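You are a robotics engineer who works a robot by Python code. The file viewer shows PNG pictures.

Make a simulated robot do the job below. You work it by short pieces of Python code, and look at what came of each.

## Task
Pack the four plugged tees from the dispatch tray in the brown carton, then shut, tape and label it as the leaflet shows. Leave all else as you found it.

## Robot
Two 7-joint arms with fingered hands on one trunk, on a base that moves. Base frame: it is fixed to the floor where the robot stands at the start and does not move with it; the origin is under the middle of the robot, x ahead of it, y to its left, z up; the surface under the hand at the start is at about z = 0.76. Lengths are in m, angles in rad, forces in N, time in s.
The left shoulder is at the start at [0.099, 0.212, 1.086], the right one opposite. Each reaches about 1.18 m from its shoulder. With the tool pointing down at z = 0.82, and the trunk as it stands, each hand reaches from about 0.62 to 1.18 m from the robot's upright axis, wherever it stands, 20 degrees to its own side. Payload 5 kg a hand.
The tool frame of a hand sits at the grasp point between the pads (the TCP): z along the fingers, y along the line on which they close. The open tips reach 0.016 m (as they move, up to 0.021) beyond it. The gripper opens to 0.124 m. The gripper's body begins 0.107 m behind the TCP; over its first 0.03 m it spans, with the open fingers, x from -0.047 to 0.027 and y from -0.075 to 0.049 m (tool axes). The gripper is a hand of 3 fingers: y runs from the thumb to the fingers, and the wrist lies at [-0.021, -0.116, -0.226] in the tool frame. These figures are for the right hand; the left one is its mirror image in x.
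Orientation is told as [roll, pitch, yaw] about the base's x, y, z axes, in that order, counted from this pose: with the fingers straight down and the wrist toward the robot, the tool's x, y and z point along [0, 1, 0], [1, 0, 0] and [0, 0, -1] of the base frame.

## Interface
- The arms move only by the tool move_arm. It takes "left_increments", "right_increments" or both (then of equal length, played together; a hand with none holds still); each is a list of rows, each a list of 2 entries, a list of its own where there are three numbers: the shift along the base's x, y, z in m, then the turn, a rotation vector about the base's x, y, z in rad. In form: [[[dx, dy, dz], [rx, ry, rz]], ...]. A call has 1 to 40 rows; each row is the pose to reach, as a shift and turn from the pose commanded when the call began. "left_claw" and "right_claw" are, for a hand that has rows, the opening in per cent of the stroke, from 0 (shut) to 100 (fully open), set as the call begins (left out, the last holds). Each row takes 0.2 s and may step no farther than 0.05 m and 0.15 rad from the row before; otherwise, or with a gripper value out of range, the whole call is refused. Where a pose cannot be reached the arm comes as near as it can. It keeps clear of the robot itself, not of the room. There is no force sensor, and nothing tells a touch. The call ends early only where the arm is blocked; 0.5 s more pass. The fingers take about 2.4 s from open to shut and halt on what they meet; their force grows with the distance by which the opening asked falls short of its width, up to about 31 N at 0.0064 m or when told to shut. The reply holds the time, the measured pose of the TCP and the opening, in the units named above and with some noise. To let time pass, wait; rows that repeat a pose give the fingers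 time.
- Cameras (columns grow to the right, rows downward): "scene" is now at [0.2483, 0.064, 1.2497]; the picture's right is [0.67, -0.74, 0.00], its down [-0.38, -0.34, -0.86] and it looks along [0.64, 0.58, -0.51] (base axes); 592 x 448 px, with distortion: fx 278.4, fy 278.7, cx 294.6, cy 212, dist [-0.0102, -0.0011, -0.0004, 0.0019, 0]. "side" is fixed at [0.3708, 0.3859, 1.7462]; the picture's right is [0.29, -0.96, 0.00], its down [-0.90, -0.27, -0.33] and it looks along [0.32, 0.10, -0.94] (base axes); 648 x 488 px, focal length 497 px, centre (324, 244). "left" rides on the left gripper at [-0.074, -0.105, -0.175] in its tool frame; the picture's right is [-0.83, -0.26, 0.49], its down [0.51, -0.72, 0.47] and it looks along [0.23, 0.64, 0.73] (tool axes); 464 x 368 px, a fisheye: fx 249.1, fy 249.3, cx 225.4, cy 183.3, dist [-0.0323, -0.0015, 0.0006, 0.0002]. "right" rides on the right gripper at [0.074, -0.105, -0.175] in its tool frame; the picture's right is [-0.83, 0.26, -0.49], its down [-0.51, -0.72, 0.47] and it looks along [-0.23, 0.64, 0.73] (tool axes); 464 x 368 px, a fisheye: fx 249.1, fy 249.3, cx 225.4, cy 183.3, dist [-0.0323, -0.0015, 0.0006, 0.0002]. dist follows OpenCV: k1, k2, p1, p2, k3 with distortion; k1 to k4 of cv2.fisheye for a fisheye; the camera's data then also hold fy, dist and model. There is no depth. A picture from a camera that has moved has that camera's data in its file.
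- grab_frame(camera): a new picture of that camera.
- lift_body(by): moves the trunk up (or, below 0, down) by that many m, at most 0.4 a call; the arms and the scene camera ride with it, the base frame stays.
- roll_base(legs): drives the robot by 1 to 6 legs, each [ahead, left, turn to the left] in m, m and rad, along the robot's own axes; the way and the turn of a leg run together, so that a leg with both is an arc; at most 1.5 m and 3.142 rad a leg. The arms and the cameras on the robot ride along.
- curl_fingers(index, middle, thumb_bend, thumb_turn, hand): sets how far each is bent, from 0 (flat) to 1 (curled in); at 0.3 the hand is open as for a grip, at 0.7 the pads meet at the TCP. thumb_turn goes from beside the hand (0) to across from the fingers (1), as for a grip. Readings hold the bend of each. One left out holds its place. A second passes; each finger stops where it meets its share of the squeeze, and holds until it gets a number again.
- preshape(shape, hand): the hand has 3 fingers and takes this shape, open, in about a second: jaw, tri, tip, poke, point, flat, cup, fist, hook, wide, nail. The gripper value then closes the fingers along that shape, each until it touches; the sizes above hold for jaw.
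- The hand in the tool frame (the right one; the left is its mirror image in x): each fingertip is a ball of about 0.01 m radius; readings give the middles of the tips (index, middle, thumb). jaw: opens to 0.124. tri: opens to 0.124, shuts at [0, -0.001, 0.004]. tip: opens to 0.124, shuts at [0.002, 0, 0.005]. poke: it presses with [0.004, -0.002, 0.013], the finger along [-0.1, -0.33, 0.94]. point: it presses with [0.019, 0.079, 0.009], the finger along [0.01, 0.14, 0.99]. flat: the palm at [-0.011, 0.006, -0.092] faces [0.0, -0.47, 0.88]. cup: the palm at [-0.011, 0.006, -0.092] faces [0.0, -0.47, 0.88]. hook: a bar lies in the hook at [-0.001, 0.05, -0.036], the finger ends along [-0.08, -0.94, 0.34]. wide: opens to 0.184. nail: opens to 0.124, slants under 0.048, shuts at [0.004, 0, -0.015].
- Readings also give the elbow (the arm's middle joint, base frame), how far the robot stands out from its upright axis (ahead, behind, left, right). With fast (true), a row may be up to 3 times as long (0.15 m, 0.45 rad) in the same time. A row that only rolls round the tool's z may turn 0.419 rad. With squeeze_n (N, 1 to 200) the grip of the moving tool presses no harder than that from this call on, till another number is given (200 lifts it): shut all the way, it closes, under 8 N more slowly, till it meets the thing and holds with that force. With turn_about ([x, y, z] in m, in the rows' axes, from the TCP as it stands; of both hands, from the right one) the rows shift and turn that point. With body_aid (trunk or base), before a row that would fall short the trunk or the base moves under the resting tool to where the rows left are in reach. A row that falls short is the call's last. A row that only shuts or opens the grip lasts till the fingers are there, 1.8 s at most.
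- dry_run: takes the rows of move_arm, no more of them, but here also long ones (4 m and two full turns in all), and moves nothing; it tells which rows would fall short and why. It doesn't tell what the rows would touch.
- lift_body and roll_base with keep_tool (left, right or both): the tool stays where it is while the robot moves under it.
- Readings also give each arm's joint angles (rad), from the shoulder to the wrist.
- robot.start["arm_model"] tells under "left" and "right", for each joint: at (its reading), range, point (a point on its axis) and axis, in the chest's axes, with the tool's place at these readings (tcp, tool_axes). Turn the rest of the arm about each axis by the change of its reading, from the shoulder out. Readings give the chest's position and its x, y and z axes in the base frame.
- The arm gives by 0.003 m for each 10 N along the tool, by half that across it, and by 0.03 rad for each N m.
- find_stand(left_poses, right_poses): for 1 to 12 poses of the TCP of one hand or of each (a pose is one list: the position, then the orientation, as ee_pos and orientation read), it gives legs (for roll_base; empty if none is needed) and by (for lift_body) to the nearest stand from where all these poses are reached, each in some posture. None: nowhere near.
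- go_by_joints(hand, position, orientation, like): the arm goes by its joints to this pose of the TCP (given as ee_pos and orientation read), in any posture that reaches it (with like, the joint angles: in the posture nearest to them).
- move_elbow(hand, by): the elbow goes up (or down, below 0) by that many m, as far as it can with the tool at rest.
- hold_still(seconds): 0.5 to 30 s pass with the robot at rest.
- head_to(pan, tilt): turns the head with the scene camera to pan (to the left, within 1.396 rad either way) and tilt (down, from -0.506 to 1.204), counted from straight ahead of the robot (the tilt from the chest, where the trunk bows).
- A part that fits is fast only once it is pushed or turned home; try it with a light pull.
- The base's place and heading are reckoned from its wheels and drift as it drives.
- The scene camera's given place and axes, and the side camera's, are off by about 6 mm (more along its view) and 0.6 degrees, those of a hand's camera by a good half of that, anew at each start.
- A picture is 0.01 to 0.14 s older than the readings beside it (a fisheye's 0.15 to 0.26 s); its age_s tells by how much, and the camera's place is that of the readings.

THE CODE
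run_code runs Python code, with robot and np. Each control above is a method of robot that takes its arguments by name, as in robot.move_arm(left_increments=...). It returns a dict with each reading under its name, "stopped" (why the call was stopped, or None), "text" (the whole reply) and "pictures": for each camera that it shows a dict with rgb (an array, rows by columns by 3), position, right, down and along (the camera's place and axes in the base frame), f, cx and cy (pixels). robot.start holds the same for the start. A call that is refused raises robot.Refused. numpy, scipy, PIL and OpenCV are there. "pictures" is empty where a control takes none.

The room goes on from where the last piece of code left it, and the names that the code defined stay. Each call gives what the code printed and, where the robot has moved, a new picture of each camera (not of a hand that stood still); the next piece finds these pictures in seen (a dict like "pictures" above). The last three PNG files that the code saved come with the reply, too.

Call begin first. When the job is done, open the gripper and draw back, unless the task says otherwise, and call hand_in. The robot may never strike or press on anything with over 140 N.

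Request:
begin()

```text
The code runs in /workdir/runs/start0.
time_s: 0.0
left_ee_pos: [0.3916, 0.5729, 1.0199]
left_orientation: [0.001, 0.0, -0.001]
left_grip_width: 0.1239
left_shape: jaw
left_bend: [0.3, 0.3, 0.3, 0.97]
left_fingertips: [[-0.0081, 0.071, 0.0049], [0.0157, 0.0722, 0.0051], [0.0003, -0.0715, 0.0024]]
left_joint angles: [0.112, 1.045, 1.379, 2.283, 1.524, -1.824, 0.201]
left_elbow: [0.0011, 0.6485, 0.8999]
right_ee_pos: [0.6689, 0.0544, 0.9772]
right_orientation: [0.0, -0.002, 0.0]
right_grip_width: 0.1235
right_shape: jaw
right_bend: [0.3, 0.3, 0.3, 0.97]
right_fingertips: [[0.0089, 0.071, 0.0042], [-0.0158, 0.0723, 0.0049], [0.0001, -0.0724, 0.0019]]
right_joint angles: [1.944, 0.367, -1.028, 2.077, 0.843, -2.011, 1.302]
right_elbow: [0.5458, -0.3545, 0.9882]
trunk travel left (down, up): [-0.275, 0.288]
robot x, y, heading: [-0.0007, 0.0003, 0.0]
stands out: [0.765, 0.297, 0.719, 0.44]
chest position: [0.0832, 0.0009, 1.0976]
chest axes: [[0.8074, 0.0, -0.59], [0.0, 1.0, 0.0], [0.59, 0.0, 0.8074]]
head pan, tilt: [0.737, 0.538]
at 0 s; pictures: scene, right, left, side
```

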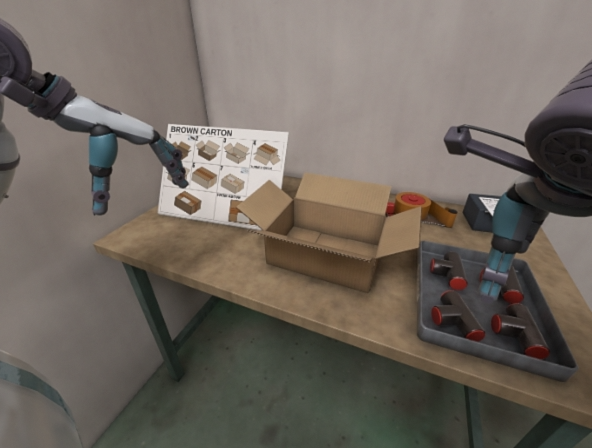

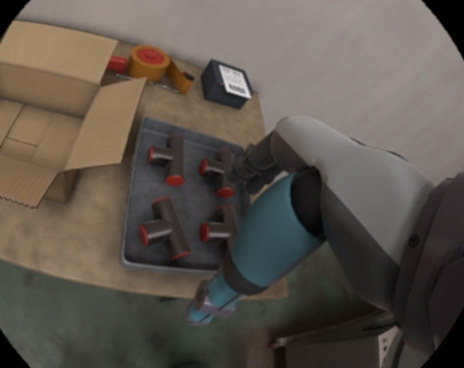

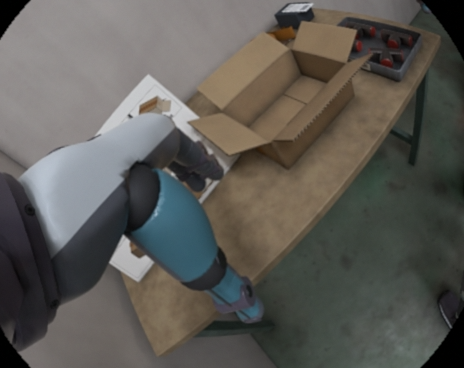

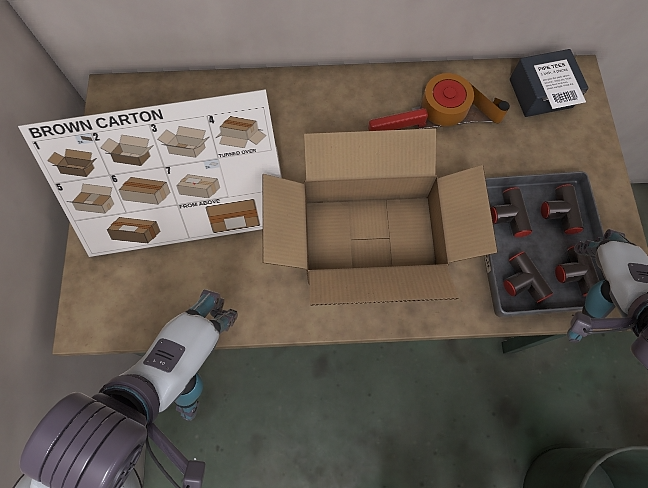

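```python
from PIL import Image
import cv2, os
print(os.getcwd(), os.listdir('.'))
print(robot.start.keys())
P=robot.start['pictures']
for k,v in P.items():
    print(k,{a:(b if a!='rgb' else b.shape) for a,b in v.items()})
def crop(pic,box,scale,name):
    im=Image.fromarray(pic['rgb'] if isinstance(pic,dict) else pic).crop(box)
    im=im.resize((int(im.width*scale),int(im.height*scale)),Image.LANCZOS); im.save(name)
crop(P['side'],(10,80,300,270),4.5,'a.png')
crop(P['side'],(340,30,648,340),4,'b.png')
crop(P['scene'],(150,110,310,240),7,'c.png')
print(robot.start['arm_model'])
```

```text
/workdir/runs/start0 ['now.json', '.link', '.new', '.mark', '.shown', 'printed.txt', 'pics']
dict_keys(['stopped', 'text', 'time_s', 'left_ee_pos', 'left_orientation', 'left_grip_width', 'left_shape', 'left_bend', 'left_fingertips', 'left_joint angles', 'left_elbow', 'right_ee_pos', 'right_orientation', 'right_grip_width', 'right_shape', 'right_bend', 'right_fingertips', 'right_joint angles', 'right_elbow', 'trunk travel left (down, up)', 'robot x, y, heading', 'stands out', 'chest position', 'chest axes', 'head pan, tilt', 'pictures', 'arm_model'])
scene {'position': array([0.2483, 0.064 , 1.2497]), 'right': array([ 0.672 , -0.7405,  0.    ]), 'down': array([-0.3787, -0.3437, -0.8593]), 'along': array([ 0.6364,  0.5775, -0.5114]), 'f': 278.4, 'cx': 294.6, 'cy': 212.0, 'fy': 278.7, 'dist': array([-0.0102, -0.0011, -0.0004,  0.0019,  0.    ]), 'model': 'radial', 'age_s': 0.053, 'rgb': (448, 592, 3)}
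right {'position': array([0.5649, 0.1293, 1.1513]), 'right': array([ 0.2628, -0.8295,  0.4927]), 'down': array([-0.7222, -0.5078, -0.4696]), 'along': array([ 0.6398, -0.2324, -0.7325]), 'f': 249.1, 'cx': 225.4, 'cy': 183.3, 'fy': 249.3, 'dist': array([-0.0323, -0.0015,  0.0006,  0.0002]), 'model': 'fisheye', 'age_s': 0.207, 'rgb': (368, 464, 3)}
left {'position': array([0.2883, 0.4985, 1.1932]), 'right': array([-0.2615, -0.8303, -0.4921]), 'down': array([-0.7215,  0.5069, -0.4718]), 'along': array([ 0.6412,  0.2317, -0.7316]), 'f': 249.1, 'cx': 225.4, 'cy': 183.3, 'fy': 249.3, 'dist': array([-0.0323, -0.0015,  0.0006,  0.0002]), 'model': 'fisheye', 'age_s': 0.187, 'rgb': (368, 464, 3)}
side {'position': array([0.3708, 0.3859, 1.7462]), 'right': array([ 0.2898, -0.9571,  0.    ]), 'down': array([-0.9022, -0.2732, -0.3339]), 'along': array([ 0.3196,  0.0968, -0.9426]), 'f': 497.4, 'cx': 324.0, 'cy': 244.0, 'age_s': 0.047, 'rgb': (488, 648, 3)}
{'left': {'at': [0.11135, 1.04563, 1.37864, 2.28254, 1.5242, -1.82335, 0.20036], 'range': [[-1.15192, 2.96706], [-0.40143, 2.56563], [-2.56563, 2.56563], [0.03491, 2.51327], [-2.86234, 2.86234], [-2.00713, 2.00713], [-3.00197, 3.00197]], 'point': [[0.02, 0.1279, 0.0], [0.02, 0.2117, 0.0], [0.028, 0.3359, -0.0715], [0.0501, 0.6433, -0.2073], [0.0589, 0.6512, -0.062], [0.0697, 0.5934, 0.2325], [0.1223, 0.5934, 0.2165]], 'axis': [[0.0, -1.0, 0.0], [0.9938, 0.0, 0.1111], [-0.0557, -0.8652, 0.4983], [0.9939, -0.0958, -0.0551], [-0.0359, 0.1924, -0.9807], [-0.0581, -0.98, -0.1901], [-0.957, 0.0005, 0.2899]], 'slides': [False, False, False, False, False, False, False], 'tcp': [0.2962, 0.572, 0.1187], 'tool_axes': [[0.0004, 1.0, -0.0003], [0.8075, -0.0002, 0.5898], [0.5898, -0.0005, -0.8075]]}, 'right': {'at': [1.94499, 0.36617, -1.02782, 2.07747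, 0.84282, -2.0101, 1.30254], 'range': [[-1.15192, 2.96706], [-0.40143, 2.56563], [-2.56563, 2.56563], [0.03491, 2.51327], [-2.86234, 2.86234], [-2.00713, 2.00713], [-3.00197, 3.00197]], 'point': [[0.02, -0.128, 0.0], [0.02, -0.2117, 0.0], [0.1447, -0.2631, 0.049], [0.4392, -0.3543, 0.1846], [0.4205, -0.2283, 0.2555], [0.3192, 0.0338, 0.3615], [0.3719, 0.0338, 0.3455]], 'axis': [[0.0, -1.0, 0.0], [0.3655, 0.0, -0.9308], [0.8691, -0.358, 0.3413], [-0.4851, -0.4824, 0.7293], [-0.3374, 0.8727, 0.3529], [0.2795, -0.2651, 0.9228], [0.9571, -0.0001, -0.2899]], 'slides': [False, False, False, False, False, False, False], 'tcp': [0.5458, 0.0551, 0.2477], 'tool_axes': [[0.0001, 1.0, 0.0], [0.8075, -0.0001, 0.5899], [0.5899, 0.0, -0.8075]]}}
at 0 s; pictures: a.png, b.png, c.png
```

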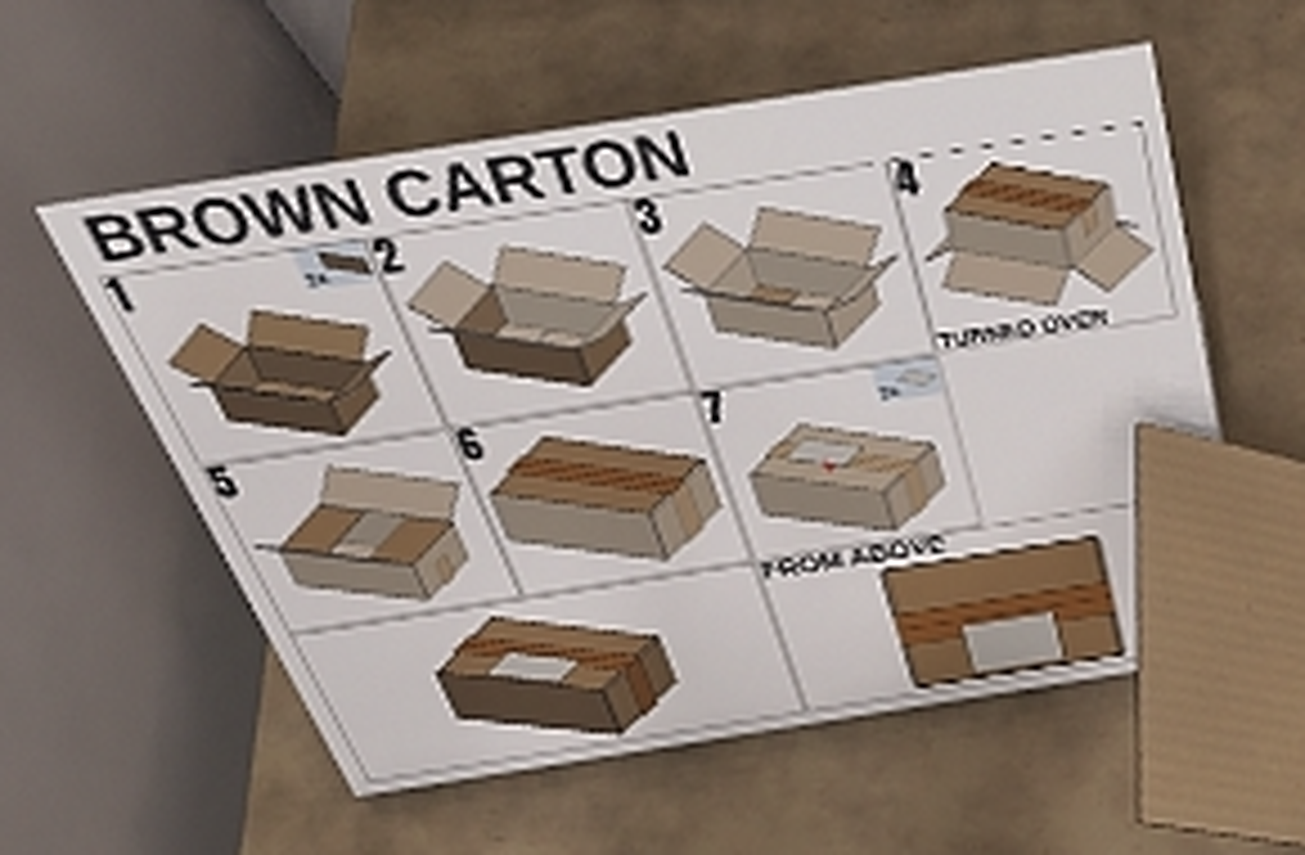

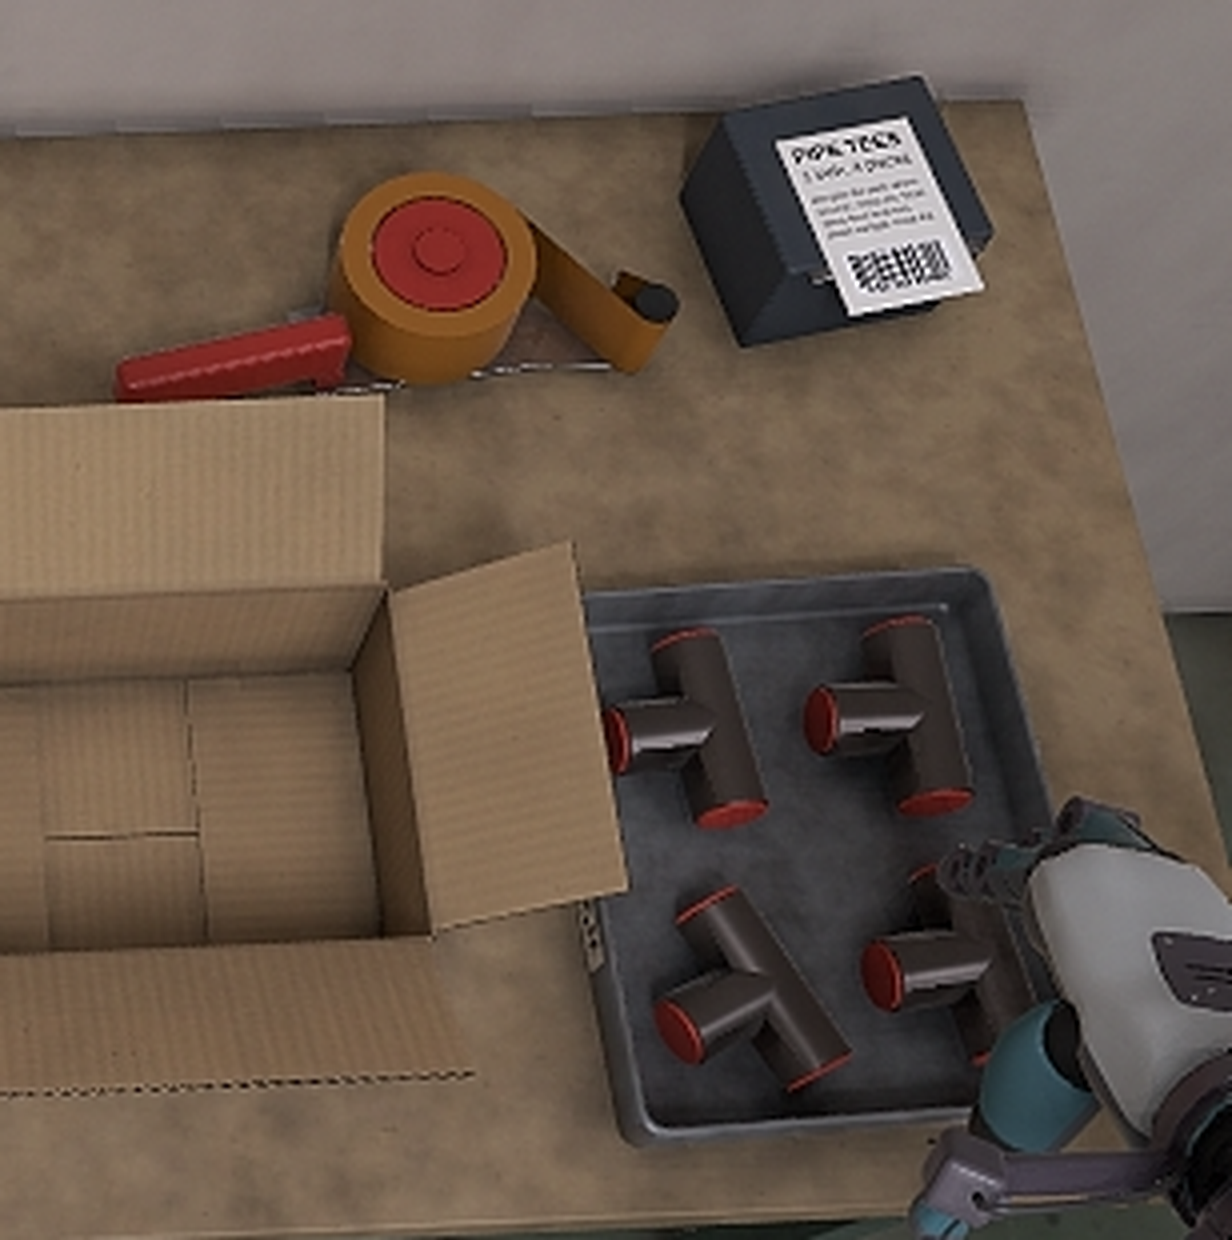

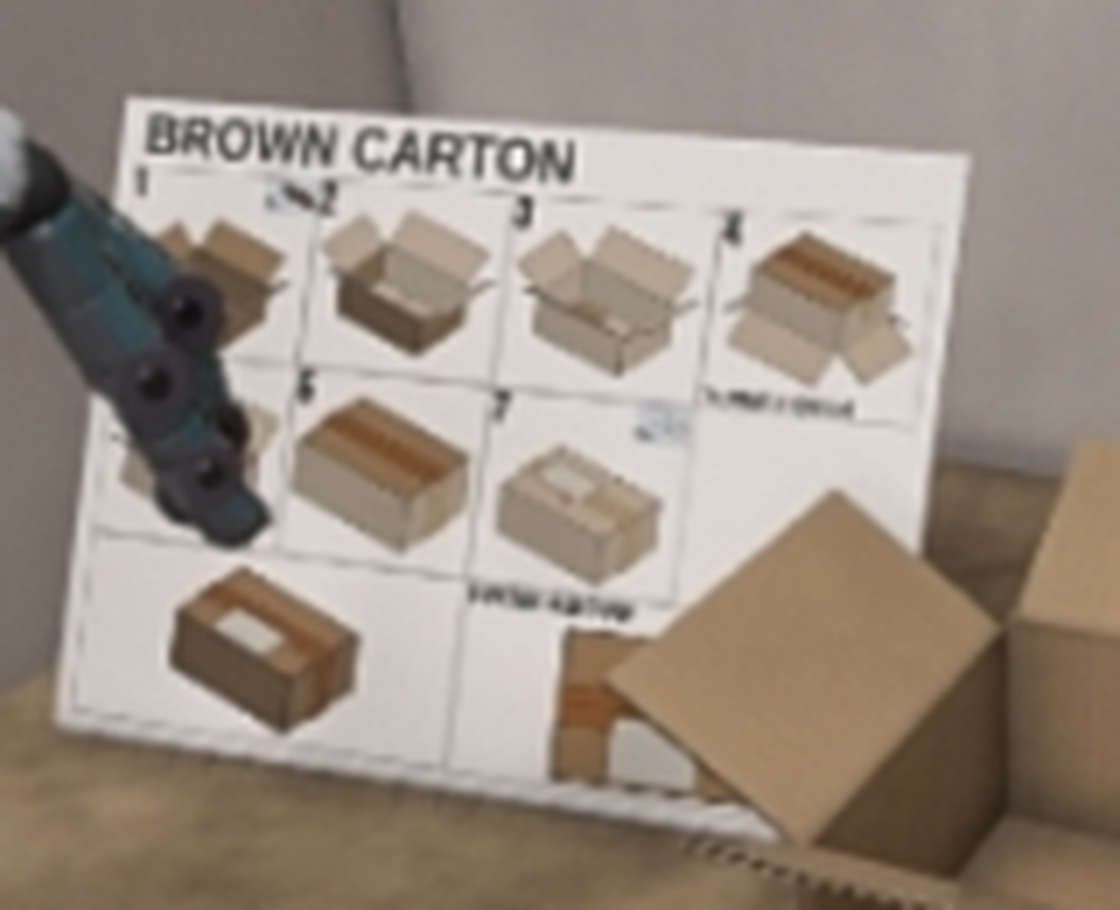

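```python
from scipy.spatial.transform import Rotation as Rot
np.set_printoptions(precision=4,suppress=True,linewidth=160)
def K(p): return np.array([[p['f'],0,p['cx']],[0,p.get('fy',p['f']),p['cy']],[0,0,1.]])
def CR(p): return np.array([p['right'],p['down'],p['along']])
def ray(p,uv):
    uv=np.array(uv,float).reshape(1,1,2)
    m=p.get('model')
    if m=='fisheye': n=cv2.fisheye.undistortPoints(uv,K(p),np.array(p['dist'],float)).ravel()
    elif m=='radial': n=cv2.undistortPoints(uv,K(p),np.array(p['dist'],float)).ravel()
    else: n=(uv.ravel()-[p['cx'],p['cy']])/p['f']
    d=CR(p).T@np.array([n[0],n[1],1.]); return d/np.linalg.norm(d)
def onz(p,uv,z):
    d=ray(p,uv); o=np.array(p['position']); return o+d*(z-o[2])/d[2]
def proj(p,X):
    X=np.atleast_2d(np.array(X,float)); c=(X-p['position'])@CR(p).T
    m=p.get('model')
    if m=='fisheye':
        r=np.hypot(c[:,0],c[:,1]); th=np.arctan2(r,c[:,2]); k=p['dist']
        td=th*(1+k[0]*th**2+k[1]*th**4+k[2]*th**6+k[3]*th**8)
        s=td/np.maximum(r,1e-9)
        uv=np.c_[p['f']*c[:,0]*s+p['cx'],p['fy']*c[:,1]*s+p['cy']]
    elif m=='radial':
        uv=cv2.projectPoints(c,np.zeros(3),np.zeros(3),K(p),np.array(p['dist'],float))[0].reshape(-1,2)
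    else: uv=c[:,:2]/c[:,2:]*p['f']+[p['cx'],p['cy']]
    return uv if len(uv)>1 else uv[0]
def tri(*obs):
    A=np.zeros((3,3));b=np.zeros(3)
    for p,uv in obs:
        d=ray(p,uv);M=np.eye(3)-np.outer(d,d);A+=M;b+=M@p['position']
    X=np.linalg.solve(A,b)
    return X,[float(np.round(np.linalg.norm(proj(p,X)-uv),1)) for p,uv in obs]
from PIL import ImageDraw
def zoom(pic,box,scale,name,grid=10,pts=None,lines=None,gam=None):
    a=pic['rgb']
    if gam: a=(255*(a/255.)**gam).astype(np.uint8)
    im=Image.fromarray(a).crop(box)
    im=im.resize((int(im.width*scale),int(im.height*scale)),Image.BICUBIC)
    d=ImageDraw.Draw(im)
    f=lambda u,v:((u+.5-box[0])*scale,(v+.5-box[1])*scale)
    if grid:
        for u in range(-(-box[0]//grid)*grid,box[2],grid):
            x=f(u,0)[0]; d.line([(x,0),(x,8)],fill=(255,255,0)); d.text((x+2,8),str(u),fill=(255,255,0))
            for v in range(-(-box[1]//grid)*grid,box[3],grid):
                x,y=f(u,v); d.ellipse([x-1,y-1,x+1,y+1],fill=(0,255,255))
        for v in range(-(-box[1]//grid)*grid,box[3],grid):
            y=f(0,v)[1]; d.line([(0,y),(8,y)],fill=(255,255,0)); d.text((10,y-5),str(v),fill=(255,255,0))
    if pts is not None:
        for X in pts:
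            x,y=f(*proj(pic,X)); d.ellipse([x-3,y-3,x+3,y+3],outline=(0,255,0))
    if lines is not None:
        for L in lines:
            L=np.array(L); Q=np.vstack([np.linspace(L[i],L[i+1],8) for i in range(len(L)-1)])
            d.line([f(*q) for q in proj(pic,Q)],fill=(0,255,0))
    if name: im.save(name)
    return im
S=P['side']
for n,uv in dict(tFL=(53,354),tBL=(90,74),tBR=(596,55),floorBL=(308,202),floorBR=(428,197),tray=(500,316),tee1=(520,211),tee2=(571,208),tee3=(531,276),tee4=(586,270)).items():
    print(n,onz(S,uv,0.76))
zoom(P['side'],(250,120,510,320),5,'a.png',20)
zoom(P['scene'],(230,160,490,310),5,'b.png',20)
zoom(P['left'],(180,0,440,180),5,'c.png',20)
```

```text
tFL [0.3341 0.9271 0.76  ]
tBL [0.956  1.1483 0.76  ]
tBR [ 1.3632 -0.0043  0.76  ]
floorBL [0.7876 0.5484 0.76  ]
floorBR [0.8746 0.302  0.76  ]
tray [0.661  0.1058 0.76  ]
tee1 [0.8997 0.1049 0.76  ]
tee2 [0.9386 0.0007 0.76  ]
tee3 [0.7617 0.0595 0.76  ]
tee4 [ 0.8075 -0.0472  0.76  ]
at 0 s; pictures: a.png, b.png, c.png
```

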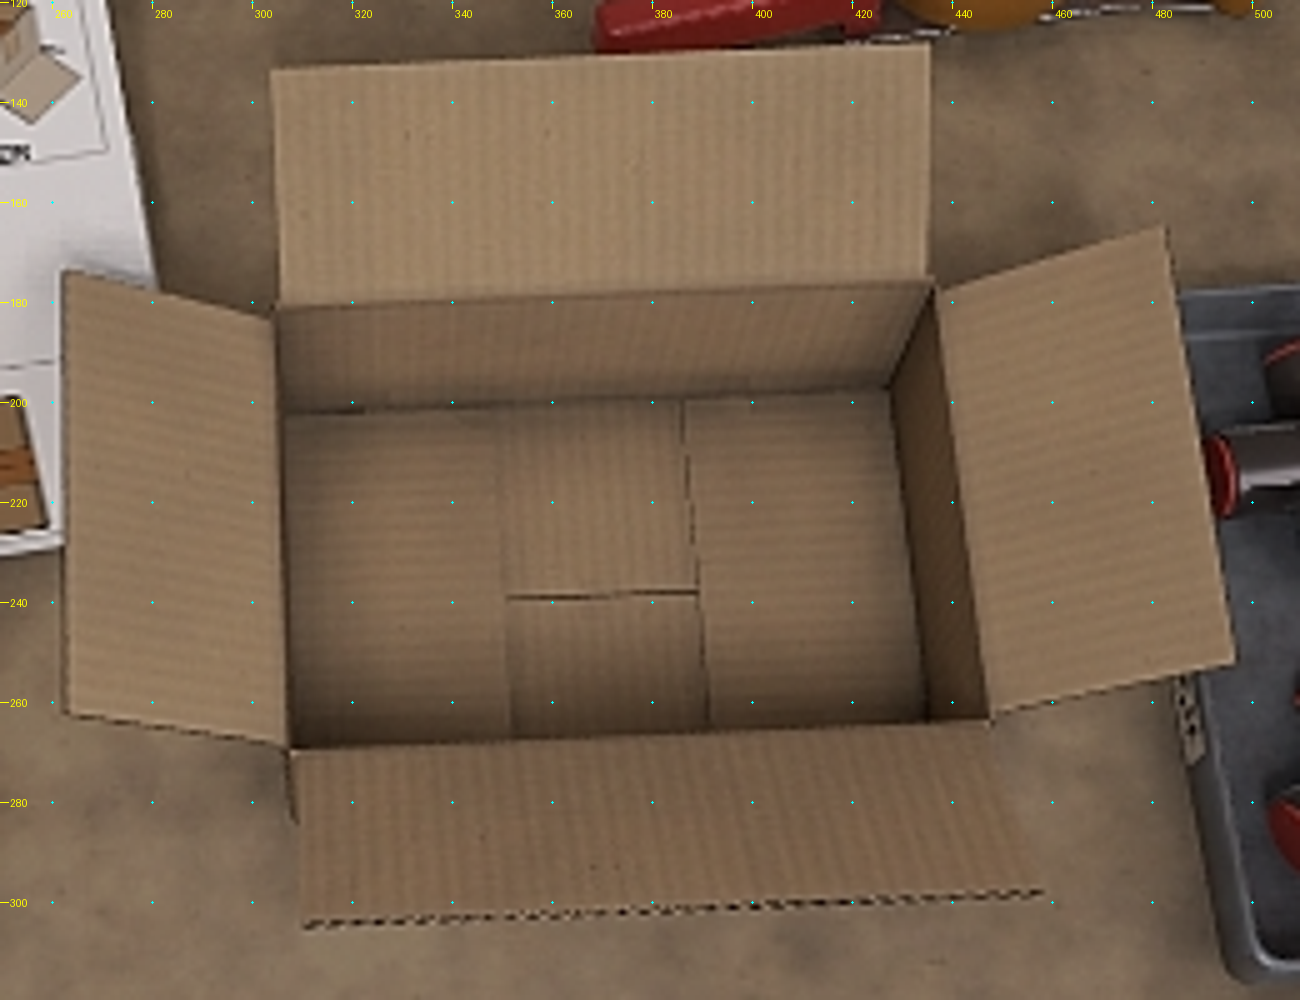

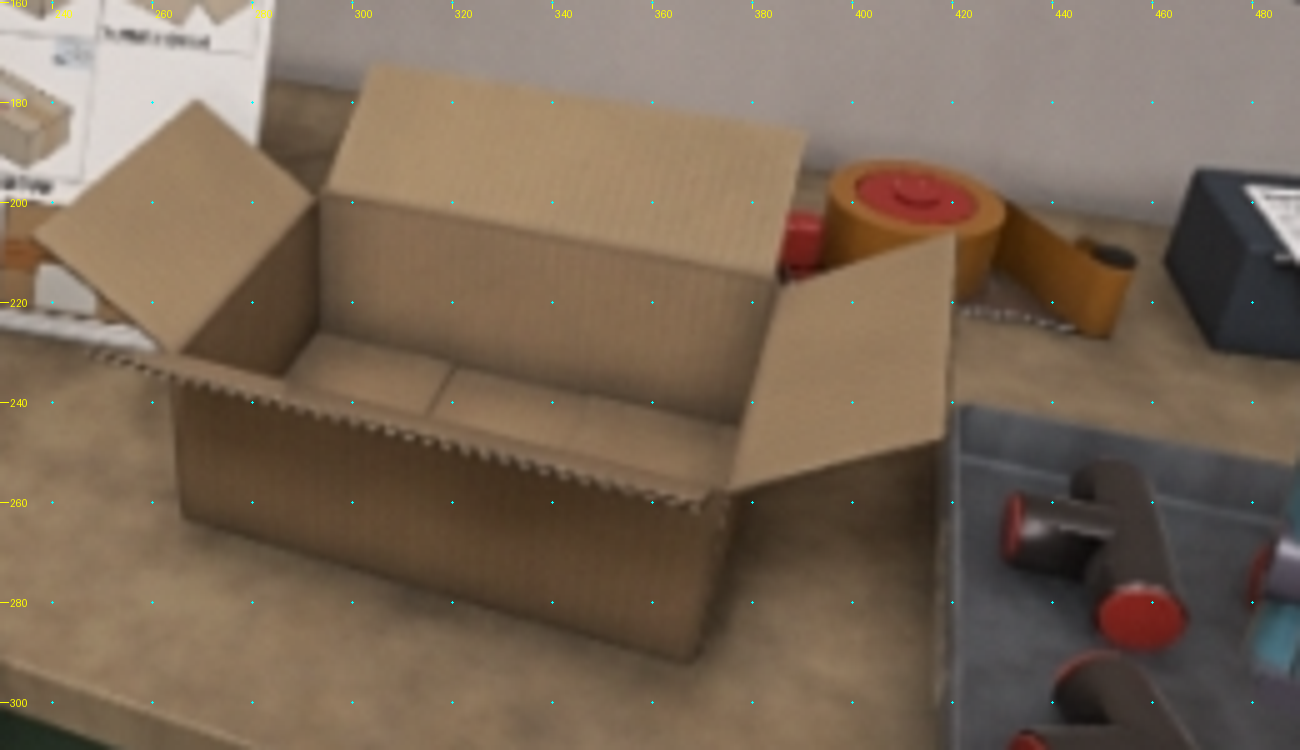

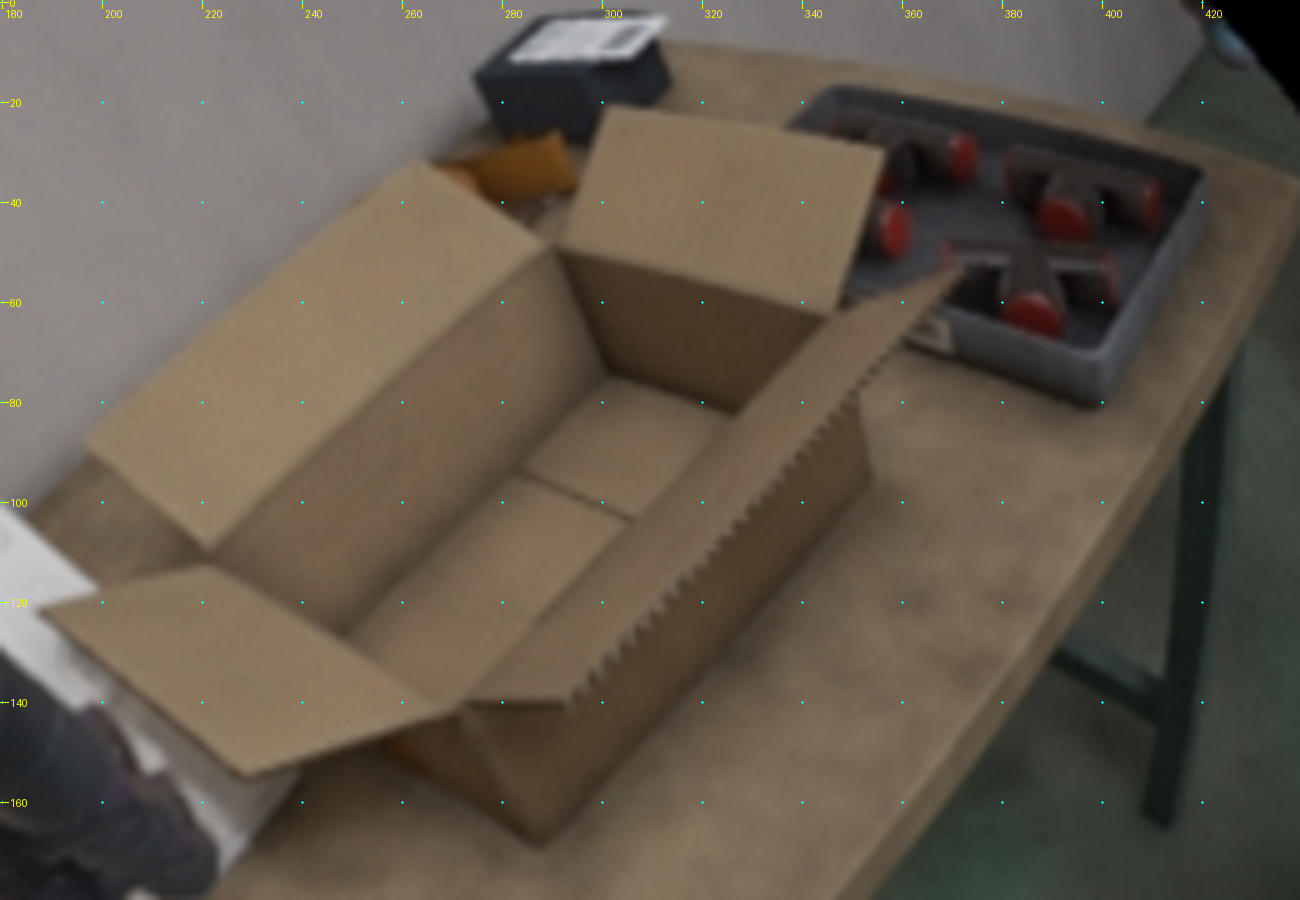

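```python
S,C,L,Rr=P['side'],P['scene'],P['left'],P['right']
pts=dict(BL=[(305,182),(293,198.5),(221,111)],BR=[(436.5,176.5),(385,215.5),(290,49)],FR=[(447.5,263),(376,257.5),(346.5,63)],FL=[(307.5,269.5),(264,230),(272,141)],
 bfL=[(304,133.5),(303.5,173),(196.5,87.5)],bfR=[(435.5,128.5),(390.5,186),(263,32)],
 rfB=[(482.5,164.5),(420,206.5),(300.5,20.5)],rfF=[(496.5,251.5),(418,247),(356.5,29.5)],
 lfB=[(262,173.5),(269,179.5),(187,121.5)],lfF=[(262.5,262),(236,206.5),(229,154.5)],
 ffL=[(310,305),(248.5,230.5),(293,140.5)],ffR=[(459,297.5),(370,261),(374,52)],
 botFL=[(309,284),(266,263),(288,169)])
W={}
for k,v in pts.items():
    W[k],e=tri((S,v[0]),(C,v[1]),(L,v[2])); print(k,W[k],e)
for a,b in [('BL','BR'),('FL','FR'),('BL','FL'),('BR','FR'),('BL','bfL'),('BR','bfR'),('BR','rfB'),('FR','rfF'),('BL','lfB'),('FL','lfF'),('FL','ffL'),('FR','ffR')]:
    d=W[b]-W[a]; print(a,b,d,np.linalg.norm(d),np.degrees(np.arctan2(d[1],d[0])),np.degrees(np.arcsin(d[2]/np.linalg.norm(d))))
zoom(S,(355,35,605,145),5.5,'a.png',20)
zoom(C,(370,175,520,245),9,'b.png',20)
zoom(Rr,(90,30,270,120),7.5,'c.png',20)
```

```text
BL [0.7812 0.5521 0.8637] [1.5, 0.8, 1.1]
BR [0.87   0.3069 0.8626] [1.2, 1.7, 1.8]
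FR [0.7029 0.2454 0.8592] [0.3, 2.2, 1.9]
FL [0.6106 0.4921 0.8647] [1.4, 1.2, 2.3]
bfL [0.8541 0.5738 0.9162] [1.3, 0.8, 0.9]
bfR [0.9415 0.3354 0.9142] [1.0, 1.5, 1.6]
rfB [0.8926 0.2336 0.9113] [1.2, 0.8, 0.8]
rfF [0.7288 0.1754 0.9102] [0.4, 1.6, 1.6]
lfB [0.7536 0.624  0.9111] [0.5, 0.9, 1.3]
lfF [0.5886 0.5655 0.9123] [0.9, 0.9, 1.8]
ffL [0.5412 0.4638 0.9119] [0.8, 1.4, 2.1]
ffR [0.6248 0.2222 0.9146] [1.1, 1.4, 2.2]
botFL [0.6106 0.4923 0.7624] [1.1, 0.6, 1.0]
BL BR [ 0.0888 -0.2452 -0.0011] 0.260787438563666 -70.09968586002434 -0.23953496887958003
FL FR [ 0.0924 -0.2467 -0.0055] 0.2635234478335513 -69.47737346205625 -1.2041146434760583
BL FL [-0.1707 -0.06    0.0011] 0.18091779972708466 -160.6385702389689 0.33998590109837357
BR FR [-0.1671 -0.0615 -0.0034] 0.17807963647015246 -159.78978316470506 -1.08560409923901
BL bfL [0.0728 0.0217 0.0525] 0.09237985448751623 16.620318836963524 34.65227360199954
BR bfR [0.0714 0.0286 0.0516] 0.09263879683232099 21.786020444784207 33.853551023734404
BR rfB [ 0.0226 -0.0732  0.0487] 0.09081643820421781 -72.87319877676269 32.45942907745864
FR rfF [ 0.0259 -0.07    0.051 ] 0.09039262237153656 -69.70436759929107 34.3669901408875
BL lfB [-0.0277  0.0719  0.0475] 0.09049045026608821 111.05302550122556 31.631417344295283
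FL lfF [-0.0219  0.0734  0.0476] 0.09021372547258079 106.63862801743097 31.84218691561082
FL ffL [-0.0693 -0.0283  0.0472] 0.08849065239167339 -157.79994010340104 32.20763010299139
FR ffR [-0.0781 -0.0231  0.0554] 0.09852184886185042 -163.49125798964144 34.243691143724384
at 0 s; pictures: a.png, b.png, c.png
```

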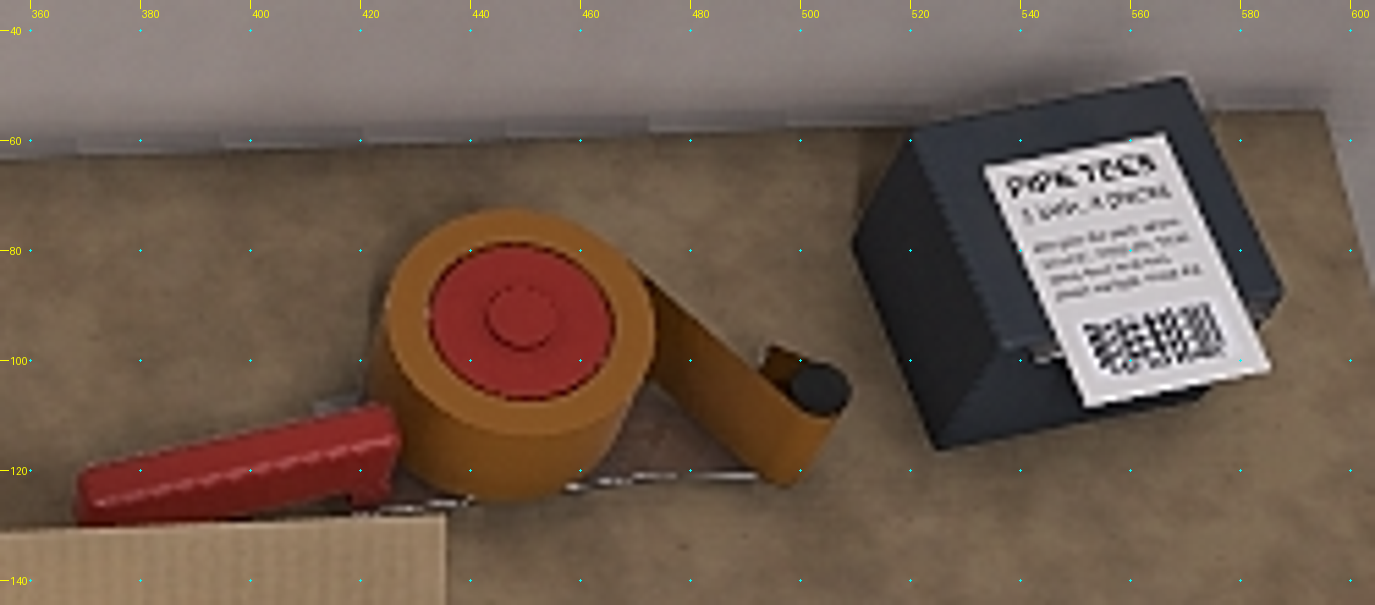

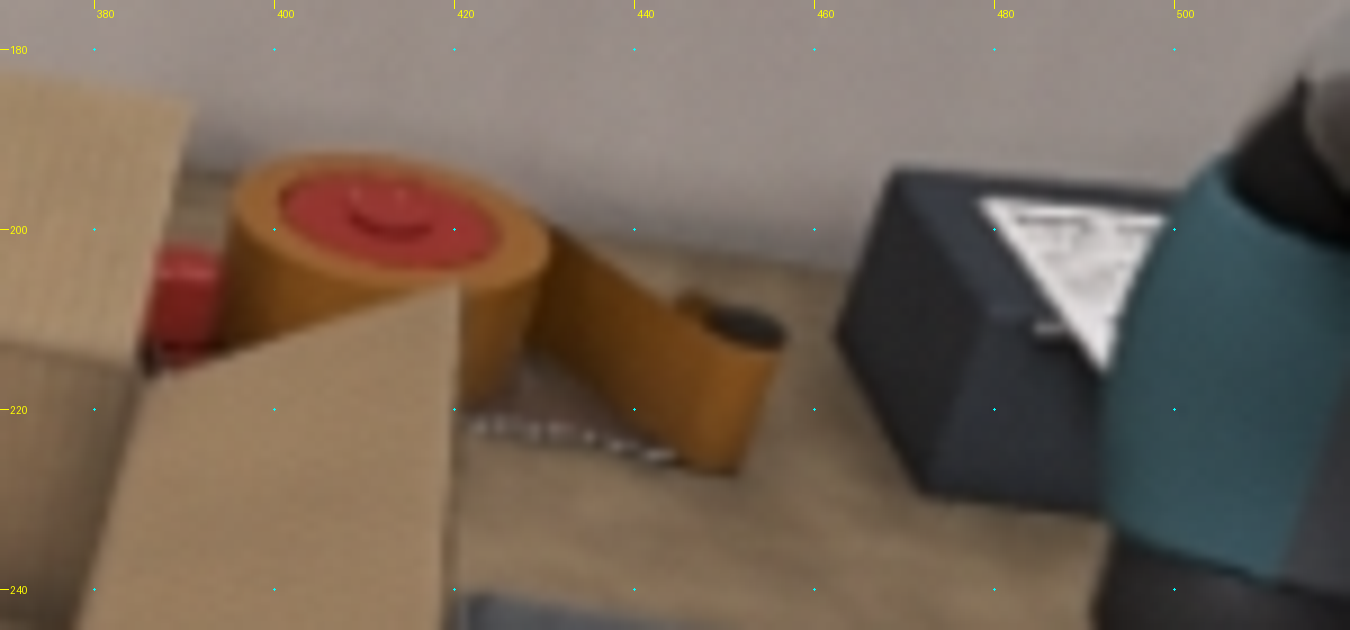

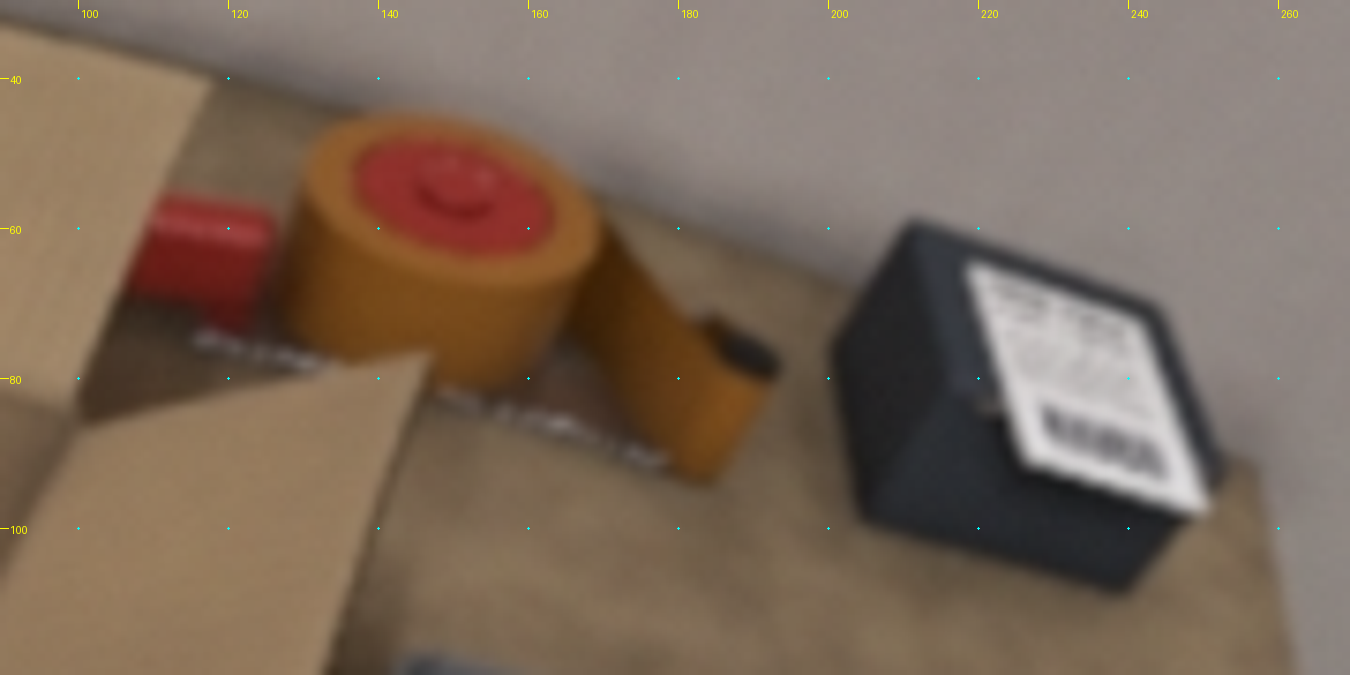

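```python
import time
ims=[]
for pan,tilt in [(-0.9,0.6),(0.0,0.9),(1.3,0.8),(0.95,0.2)]:
    r=robot.head_to(pan=pan,tilt=tilt)
    print(list(r['pictures'].keys()))
    p=robot.grab_frame(camera='scene')
    print(p.keys() if len(ims)==0 else '')
    ims.append(p['pictures']['scene'])
Image.fromarray(np.vstack([np.hstack([ims[0]['rgb'],ims[1]['rgb']]),np.hstack([ims[2]['rgb'],ims[3]['rgb']])])).save('a.png')
print(r['text'])
```

```text
[]
dict_keys(['stopped', 'text', 'taken', 'pictures'])
[]

[]

[]

time_s: 7.0
left_ee_pos: [0.3916, 0.5729, 1.02]
left_orientation: [0.001, 0.0, -0.001]
left_grip_width: 0.1239
left_shape: jaw
left_bend: [0.3, 0.3, 0.3, 0.97]
left_fingertips: [[-0.0081, 0.071, 0.0049], [0.0157, 0.0722, 0.0051], [0.0003, -0.0715, 0.0024]]
left_joint angles: [0.112, 1.045, 1.379, 2.283, 1.524, -1.824, 0.201]
left_elbow: [0.0011, 0.6485, 0.8999]
right_ee_pos: [0.6689, 0.0544, 0.9772]
right_orientation: [0.0, -0.002, 0.0]
right_grip_width: 0.1238
right_shape: jaw
right_bend: [0.3, 0.3, 0.3, 0.97]
right_fingertips: [[0.0089, 0.071, 0.0042], [-0.0158, 0.0723, 0.0049], [0.0001, -0.0724, 0.0019]]
right_joint angles: [1.944, 0.367, -1.028, 2.077, 0.843, -2.011, 1.302]
right_elbow: [0.5458, -0.3545, 0.9882]
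trunk travel left (down, up): [-0.275, 0.288]
robot x, y, heading: [-0.0007, 0.0003, 0.0]
stands out: [0.765, 0.297, 0.719, 0.44]
chest position: [0.0832, 0.0009, 1.0976]
chest axes: [[0.8074, 0.0, -0.59], [0.0, 1.0, 0.0], [0.59, 0.0, 0.8074]]
head pan, tilt: [0.949, 0.202]
at 7 s; pictures: scene, side, a.png
```

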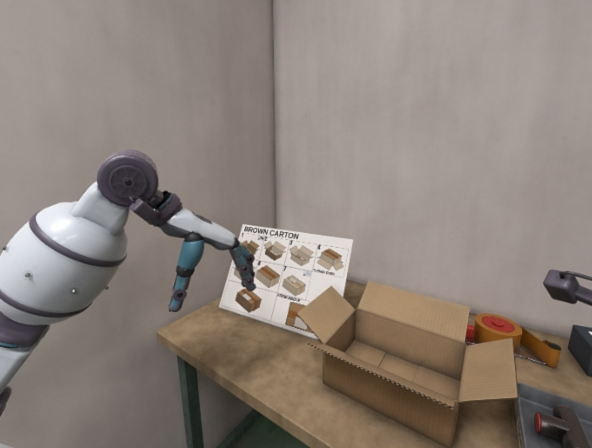

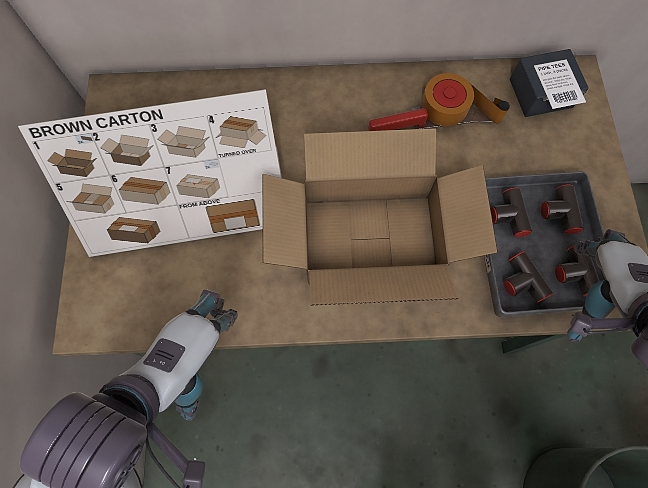

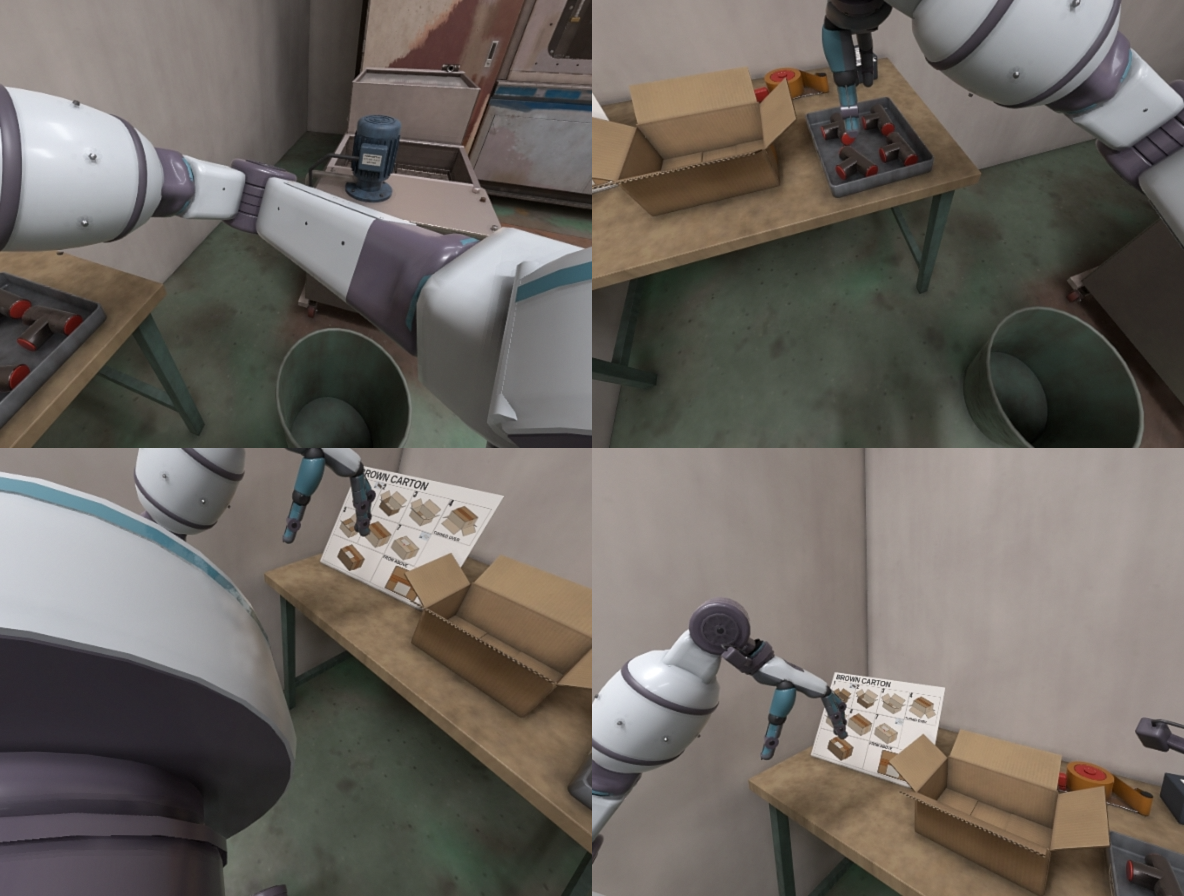

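```python
AM=robot.start['arm_model']
R0=np.array([[0,1,0],[1,0,0],[0,0,-1.]])
def rv(v): return Rot.from_rotvec(np.array(v,float)).as_matrix()
def Rx(a): return rv([a,0,0])
def Ry(a): return rv([0,a,0])
def Rz(a): return rv([0,0,a])
D=np.radians
def o2R(o): return Rot.from_euler('xyz',o).as_matrix()@R0
def R2o(R): return Rot.from_matrix(R@R0.T).as_euler('xyz')
def logR(R): return Rot.from_matrix(R).as_rotvec()
st=dict(robot.start)
def chest(s=None):
    s=s or st
    return np.array(s['chest position']),np.array(s['chest axes']).T
def _rod(a,t):
    Kx=np.array([[0,-a[2],a[1]],[a[2],0,-a[0]],[-a[1],a[0],0]])
    return np.eye(3)+np.sin(t)*Kx+(1-np.cos(t))*Kx@Kx
def orth(M):
    u,s,v=np.linalg.svd(M); return u@v
MOD={h:dict(at=np.array(AM[h]['at']),pt=np.array(AM[h]['point']),ax=np.array([np.array(a)/np.linalg.norm(a) for a in AM[h]['axis']]),tcp=np.array(AM[h]['tcp']),R=orth(np.array(AM[h]['tool_axes']).T),rng=np.array(AM[h]['range'])) for h in AM}
def fk(h,q,ch=None,full=False):
    m=MOD[h]; c,Rc=ch or chest()
    R=Rc.copy(); t=c.copy(); ps=[];axs=[]
    for i in range(7):
        ps.append(R@m['pt'][i]+t); axs.append(R@m['ax'][i])
        Ri=_rod(m['ax'][i],q[i]-m['at'][i]); ti=m['pt'][i]-Ri@m['pt'][i]
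        t=R@ti+t; R=R@Ri
    p=R@m['tcp']+t; Rt=R@m['R']
    return (p,Rt,np.array(ps),np.array(axs)) if full else (p,Rt)
def ik(h,p,R,q0,ch=None,it=60,cen=0.0):
    m=MOD[h]; q=np.array(q0,float); lo,hi=m['rng'][:,0]+0.02,m['rng'][:,1]-0.02
    mid=(lo+hi)/2; half=(hi-lo)/2
    for k in range(it):
        pp,RR,ps,ax=fk(h,q,ch,True)
        e=np.r_[p-pp,0.3*logR(R@RR.T)]
        if np.linalg.norm(e)<2e-4 and (cen==0 or k>it*0.7): break
        J=np.vstack([np.cross(ax,pp-ps).T,0.3*ax.T])
        act=np.ones(7)
        for _ in range(3):
            Ja=J*act; Jp=Ja.T@np.linalg.inv(Ja@Ja.T+1e-4*np.eye(6))
            dq=Jp@e
            if cen and k<it*0.7: dq+=(np.eye(7)-Jp@Ja)@(act*-cen*((q-mid)/half)**5)
            bad=((q<=lo+1e-6)&(dq<0))|((q>=hi-1e-6)&(dq>0))
            if not (bad&(act>0)).any(): break
            act[bad]=0
        dq*=min(1,0.3/max(1e-9,np.abs(dq).max()))
        q=np.clip(q+dq,lo,hi)
    pp,RR=fk(h,q,ch)
    return q,np.linalg.norm(p-pp),np.linalg.norm(logR(R@RR.T))
for h in ['left','right']:
    p,R,ps,ax=fk(h,st[h+'_joint angles'],full=True); print(p,R2o(R));print(ps)
    print('wrist in tool',R.T@(ps[5]-p),R.T@(ps[6]-p),R.T@ax[6])
TH=D(19.8); RT=Rz(TH)
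def T(u,v,z): return RT@np.array([u,v,z])
def toT(p): return RT.T@np.array(p)
for k,v in W.items(): print(k,toT(v))
for n,uv in dict(tFL=(53,354),tBL=(90,74),tBR=(596,55),lfBL=(89,257),trFL=(497,316)).items(): print(n,toT(onz(S,uv,0.76)))
print('rolltop',*tri((S,(449.5,93)),(C,(413,198.5)),(Rr,(150.5,55))))
print('roller',*tri((S,(503.5,105.5)),(C,(452,211)),(Rr,(188.5,76.5))))
for n,a,b in [('lBL',(533.3,64.5),(218.3,64)),('lBR',(566.5,58.5),(241.5,71.5)),('lFR',(585.5,101.5),(251,98)),('lFL',(552,109),(226.5,91.5))]:
    X,e=tri((S,a),(Rr,b)); print(n,toT(X),e)
```

```text
[0.3921 0.5729 1.0187] [-0.0008 -0.0002  0.0007]
[[0.0993 0.1288 1.0858]
 [0.0993 0.2126 1.0858]
 [0.0636 0.3368 1.0233]
 [0.0013 0.6441 0.9004]
 [0.094  0.652  1.0126]
 [0.2763 0.5943 1.2442]
 [0.3093 0.5943 1.2002]]
wrist in tool [ 0.0213 -0.1158 -0.2255] [ 0.0213 -0.0827 -0.1816] [ 0.     -0.6018 -0.7986]
[0.6702 0.0552 0.9748] [-0.0015  0.0018 -0.0013]
[[ 0.0993 -0.1271  1.0858]
 [ 0.0993 -0.2108  1.0858]
 [ 0.2289 -0.2623  1.0517]
 [ 0.5465 -0.3538  0.9871]
 [ 0.5735 -0.2278  1.0553]
 [ 0.5547  0.0344  1.2006]
 [ 0.5878  0.0343  1.1565]]
wrist in tool [-0.0213 -0.1158 -0.2256] [-0.0213 -0.0827 -0.1816] [-0.      0.6018  0.7986]
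BL [0.9221 0.2548 0.8637]
BR [ 0.9225 -0.006   0.8626]
FR [ 0.7445 -0.0073  0.8592]
FL [0.7412 0.2562 0.8647]
bfL [0.9979 0.2506 0.9162]
bfR [ 0.9994 -0.0033  0.9142]
rfB [ 0.919  -0.0825  0.9113]
rfF [ 0.7451 -0.0819  0.9102]
lfB [0.9204 0.3318 0.9111]
lfF [0.7454 0.3327 0.9123]
ffL [0.6664 0.2531 0.9119]
ffR [ 0.6632 -0.0026  0.9146]
botFL [0.7412 0.2564 0.7624]
tFL [0.6284 0.7592 0.76  ]
tBL [1.2884 0.7565 0.76  ]
tBR [ 1.2812 -0.4659  0.76  ]
lfBL [0.8251 0.7101 0.76  ]
trFL [ 0.658  -0.1183  0.76  ]
rolltop [1.101  0.3199 0.8187] [2.0, 1.6, 3.6]
roller [1.1037 0.2014 0.8179] [2.6, 1.7, 4.0]
lBL [ 1.2032 -0.2613  0.8298] [3.6, 2.5]
lBR [ 1.2147 -0.338   0.8324] [3.4, 2.2]
lFR [ 1.1059 -0.3613  0.8247] [2.8, 2.0]
lFL [ 1.0916 -0.2859  0.8219] [2.8, 2.1]
at 7 s; pictures: none, as the robot has not moved
```

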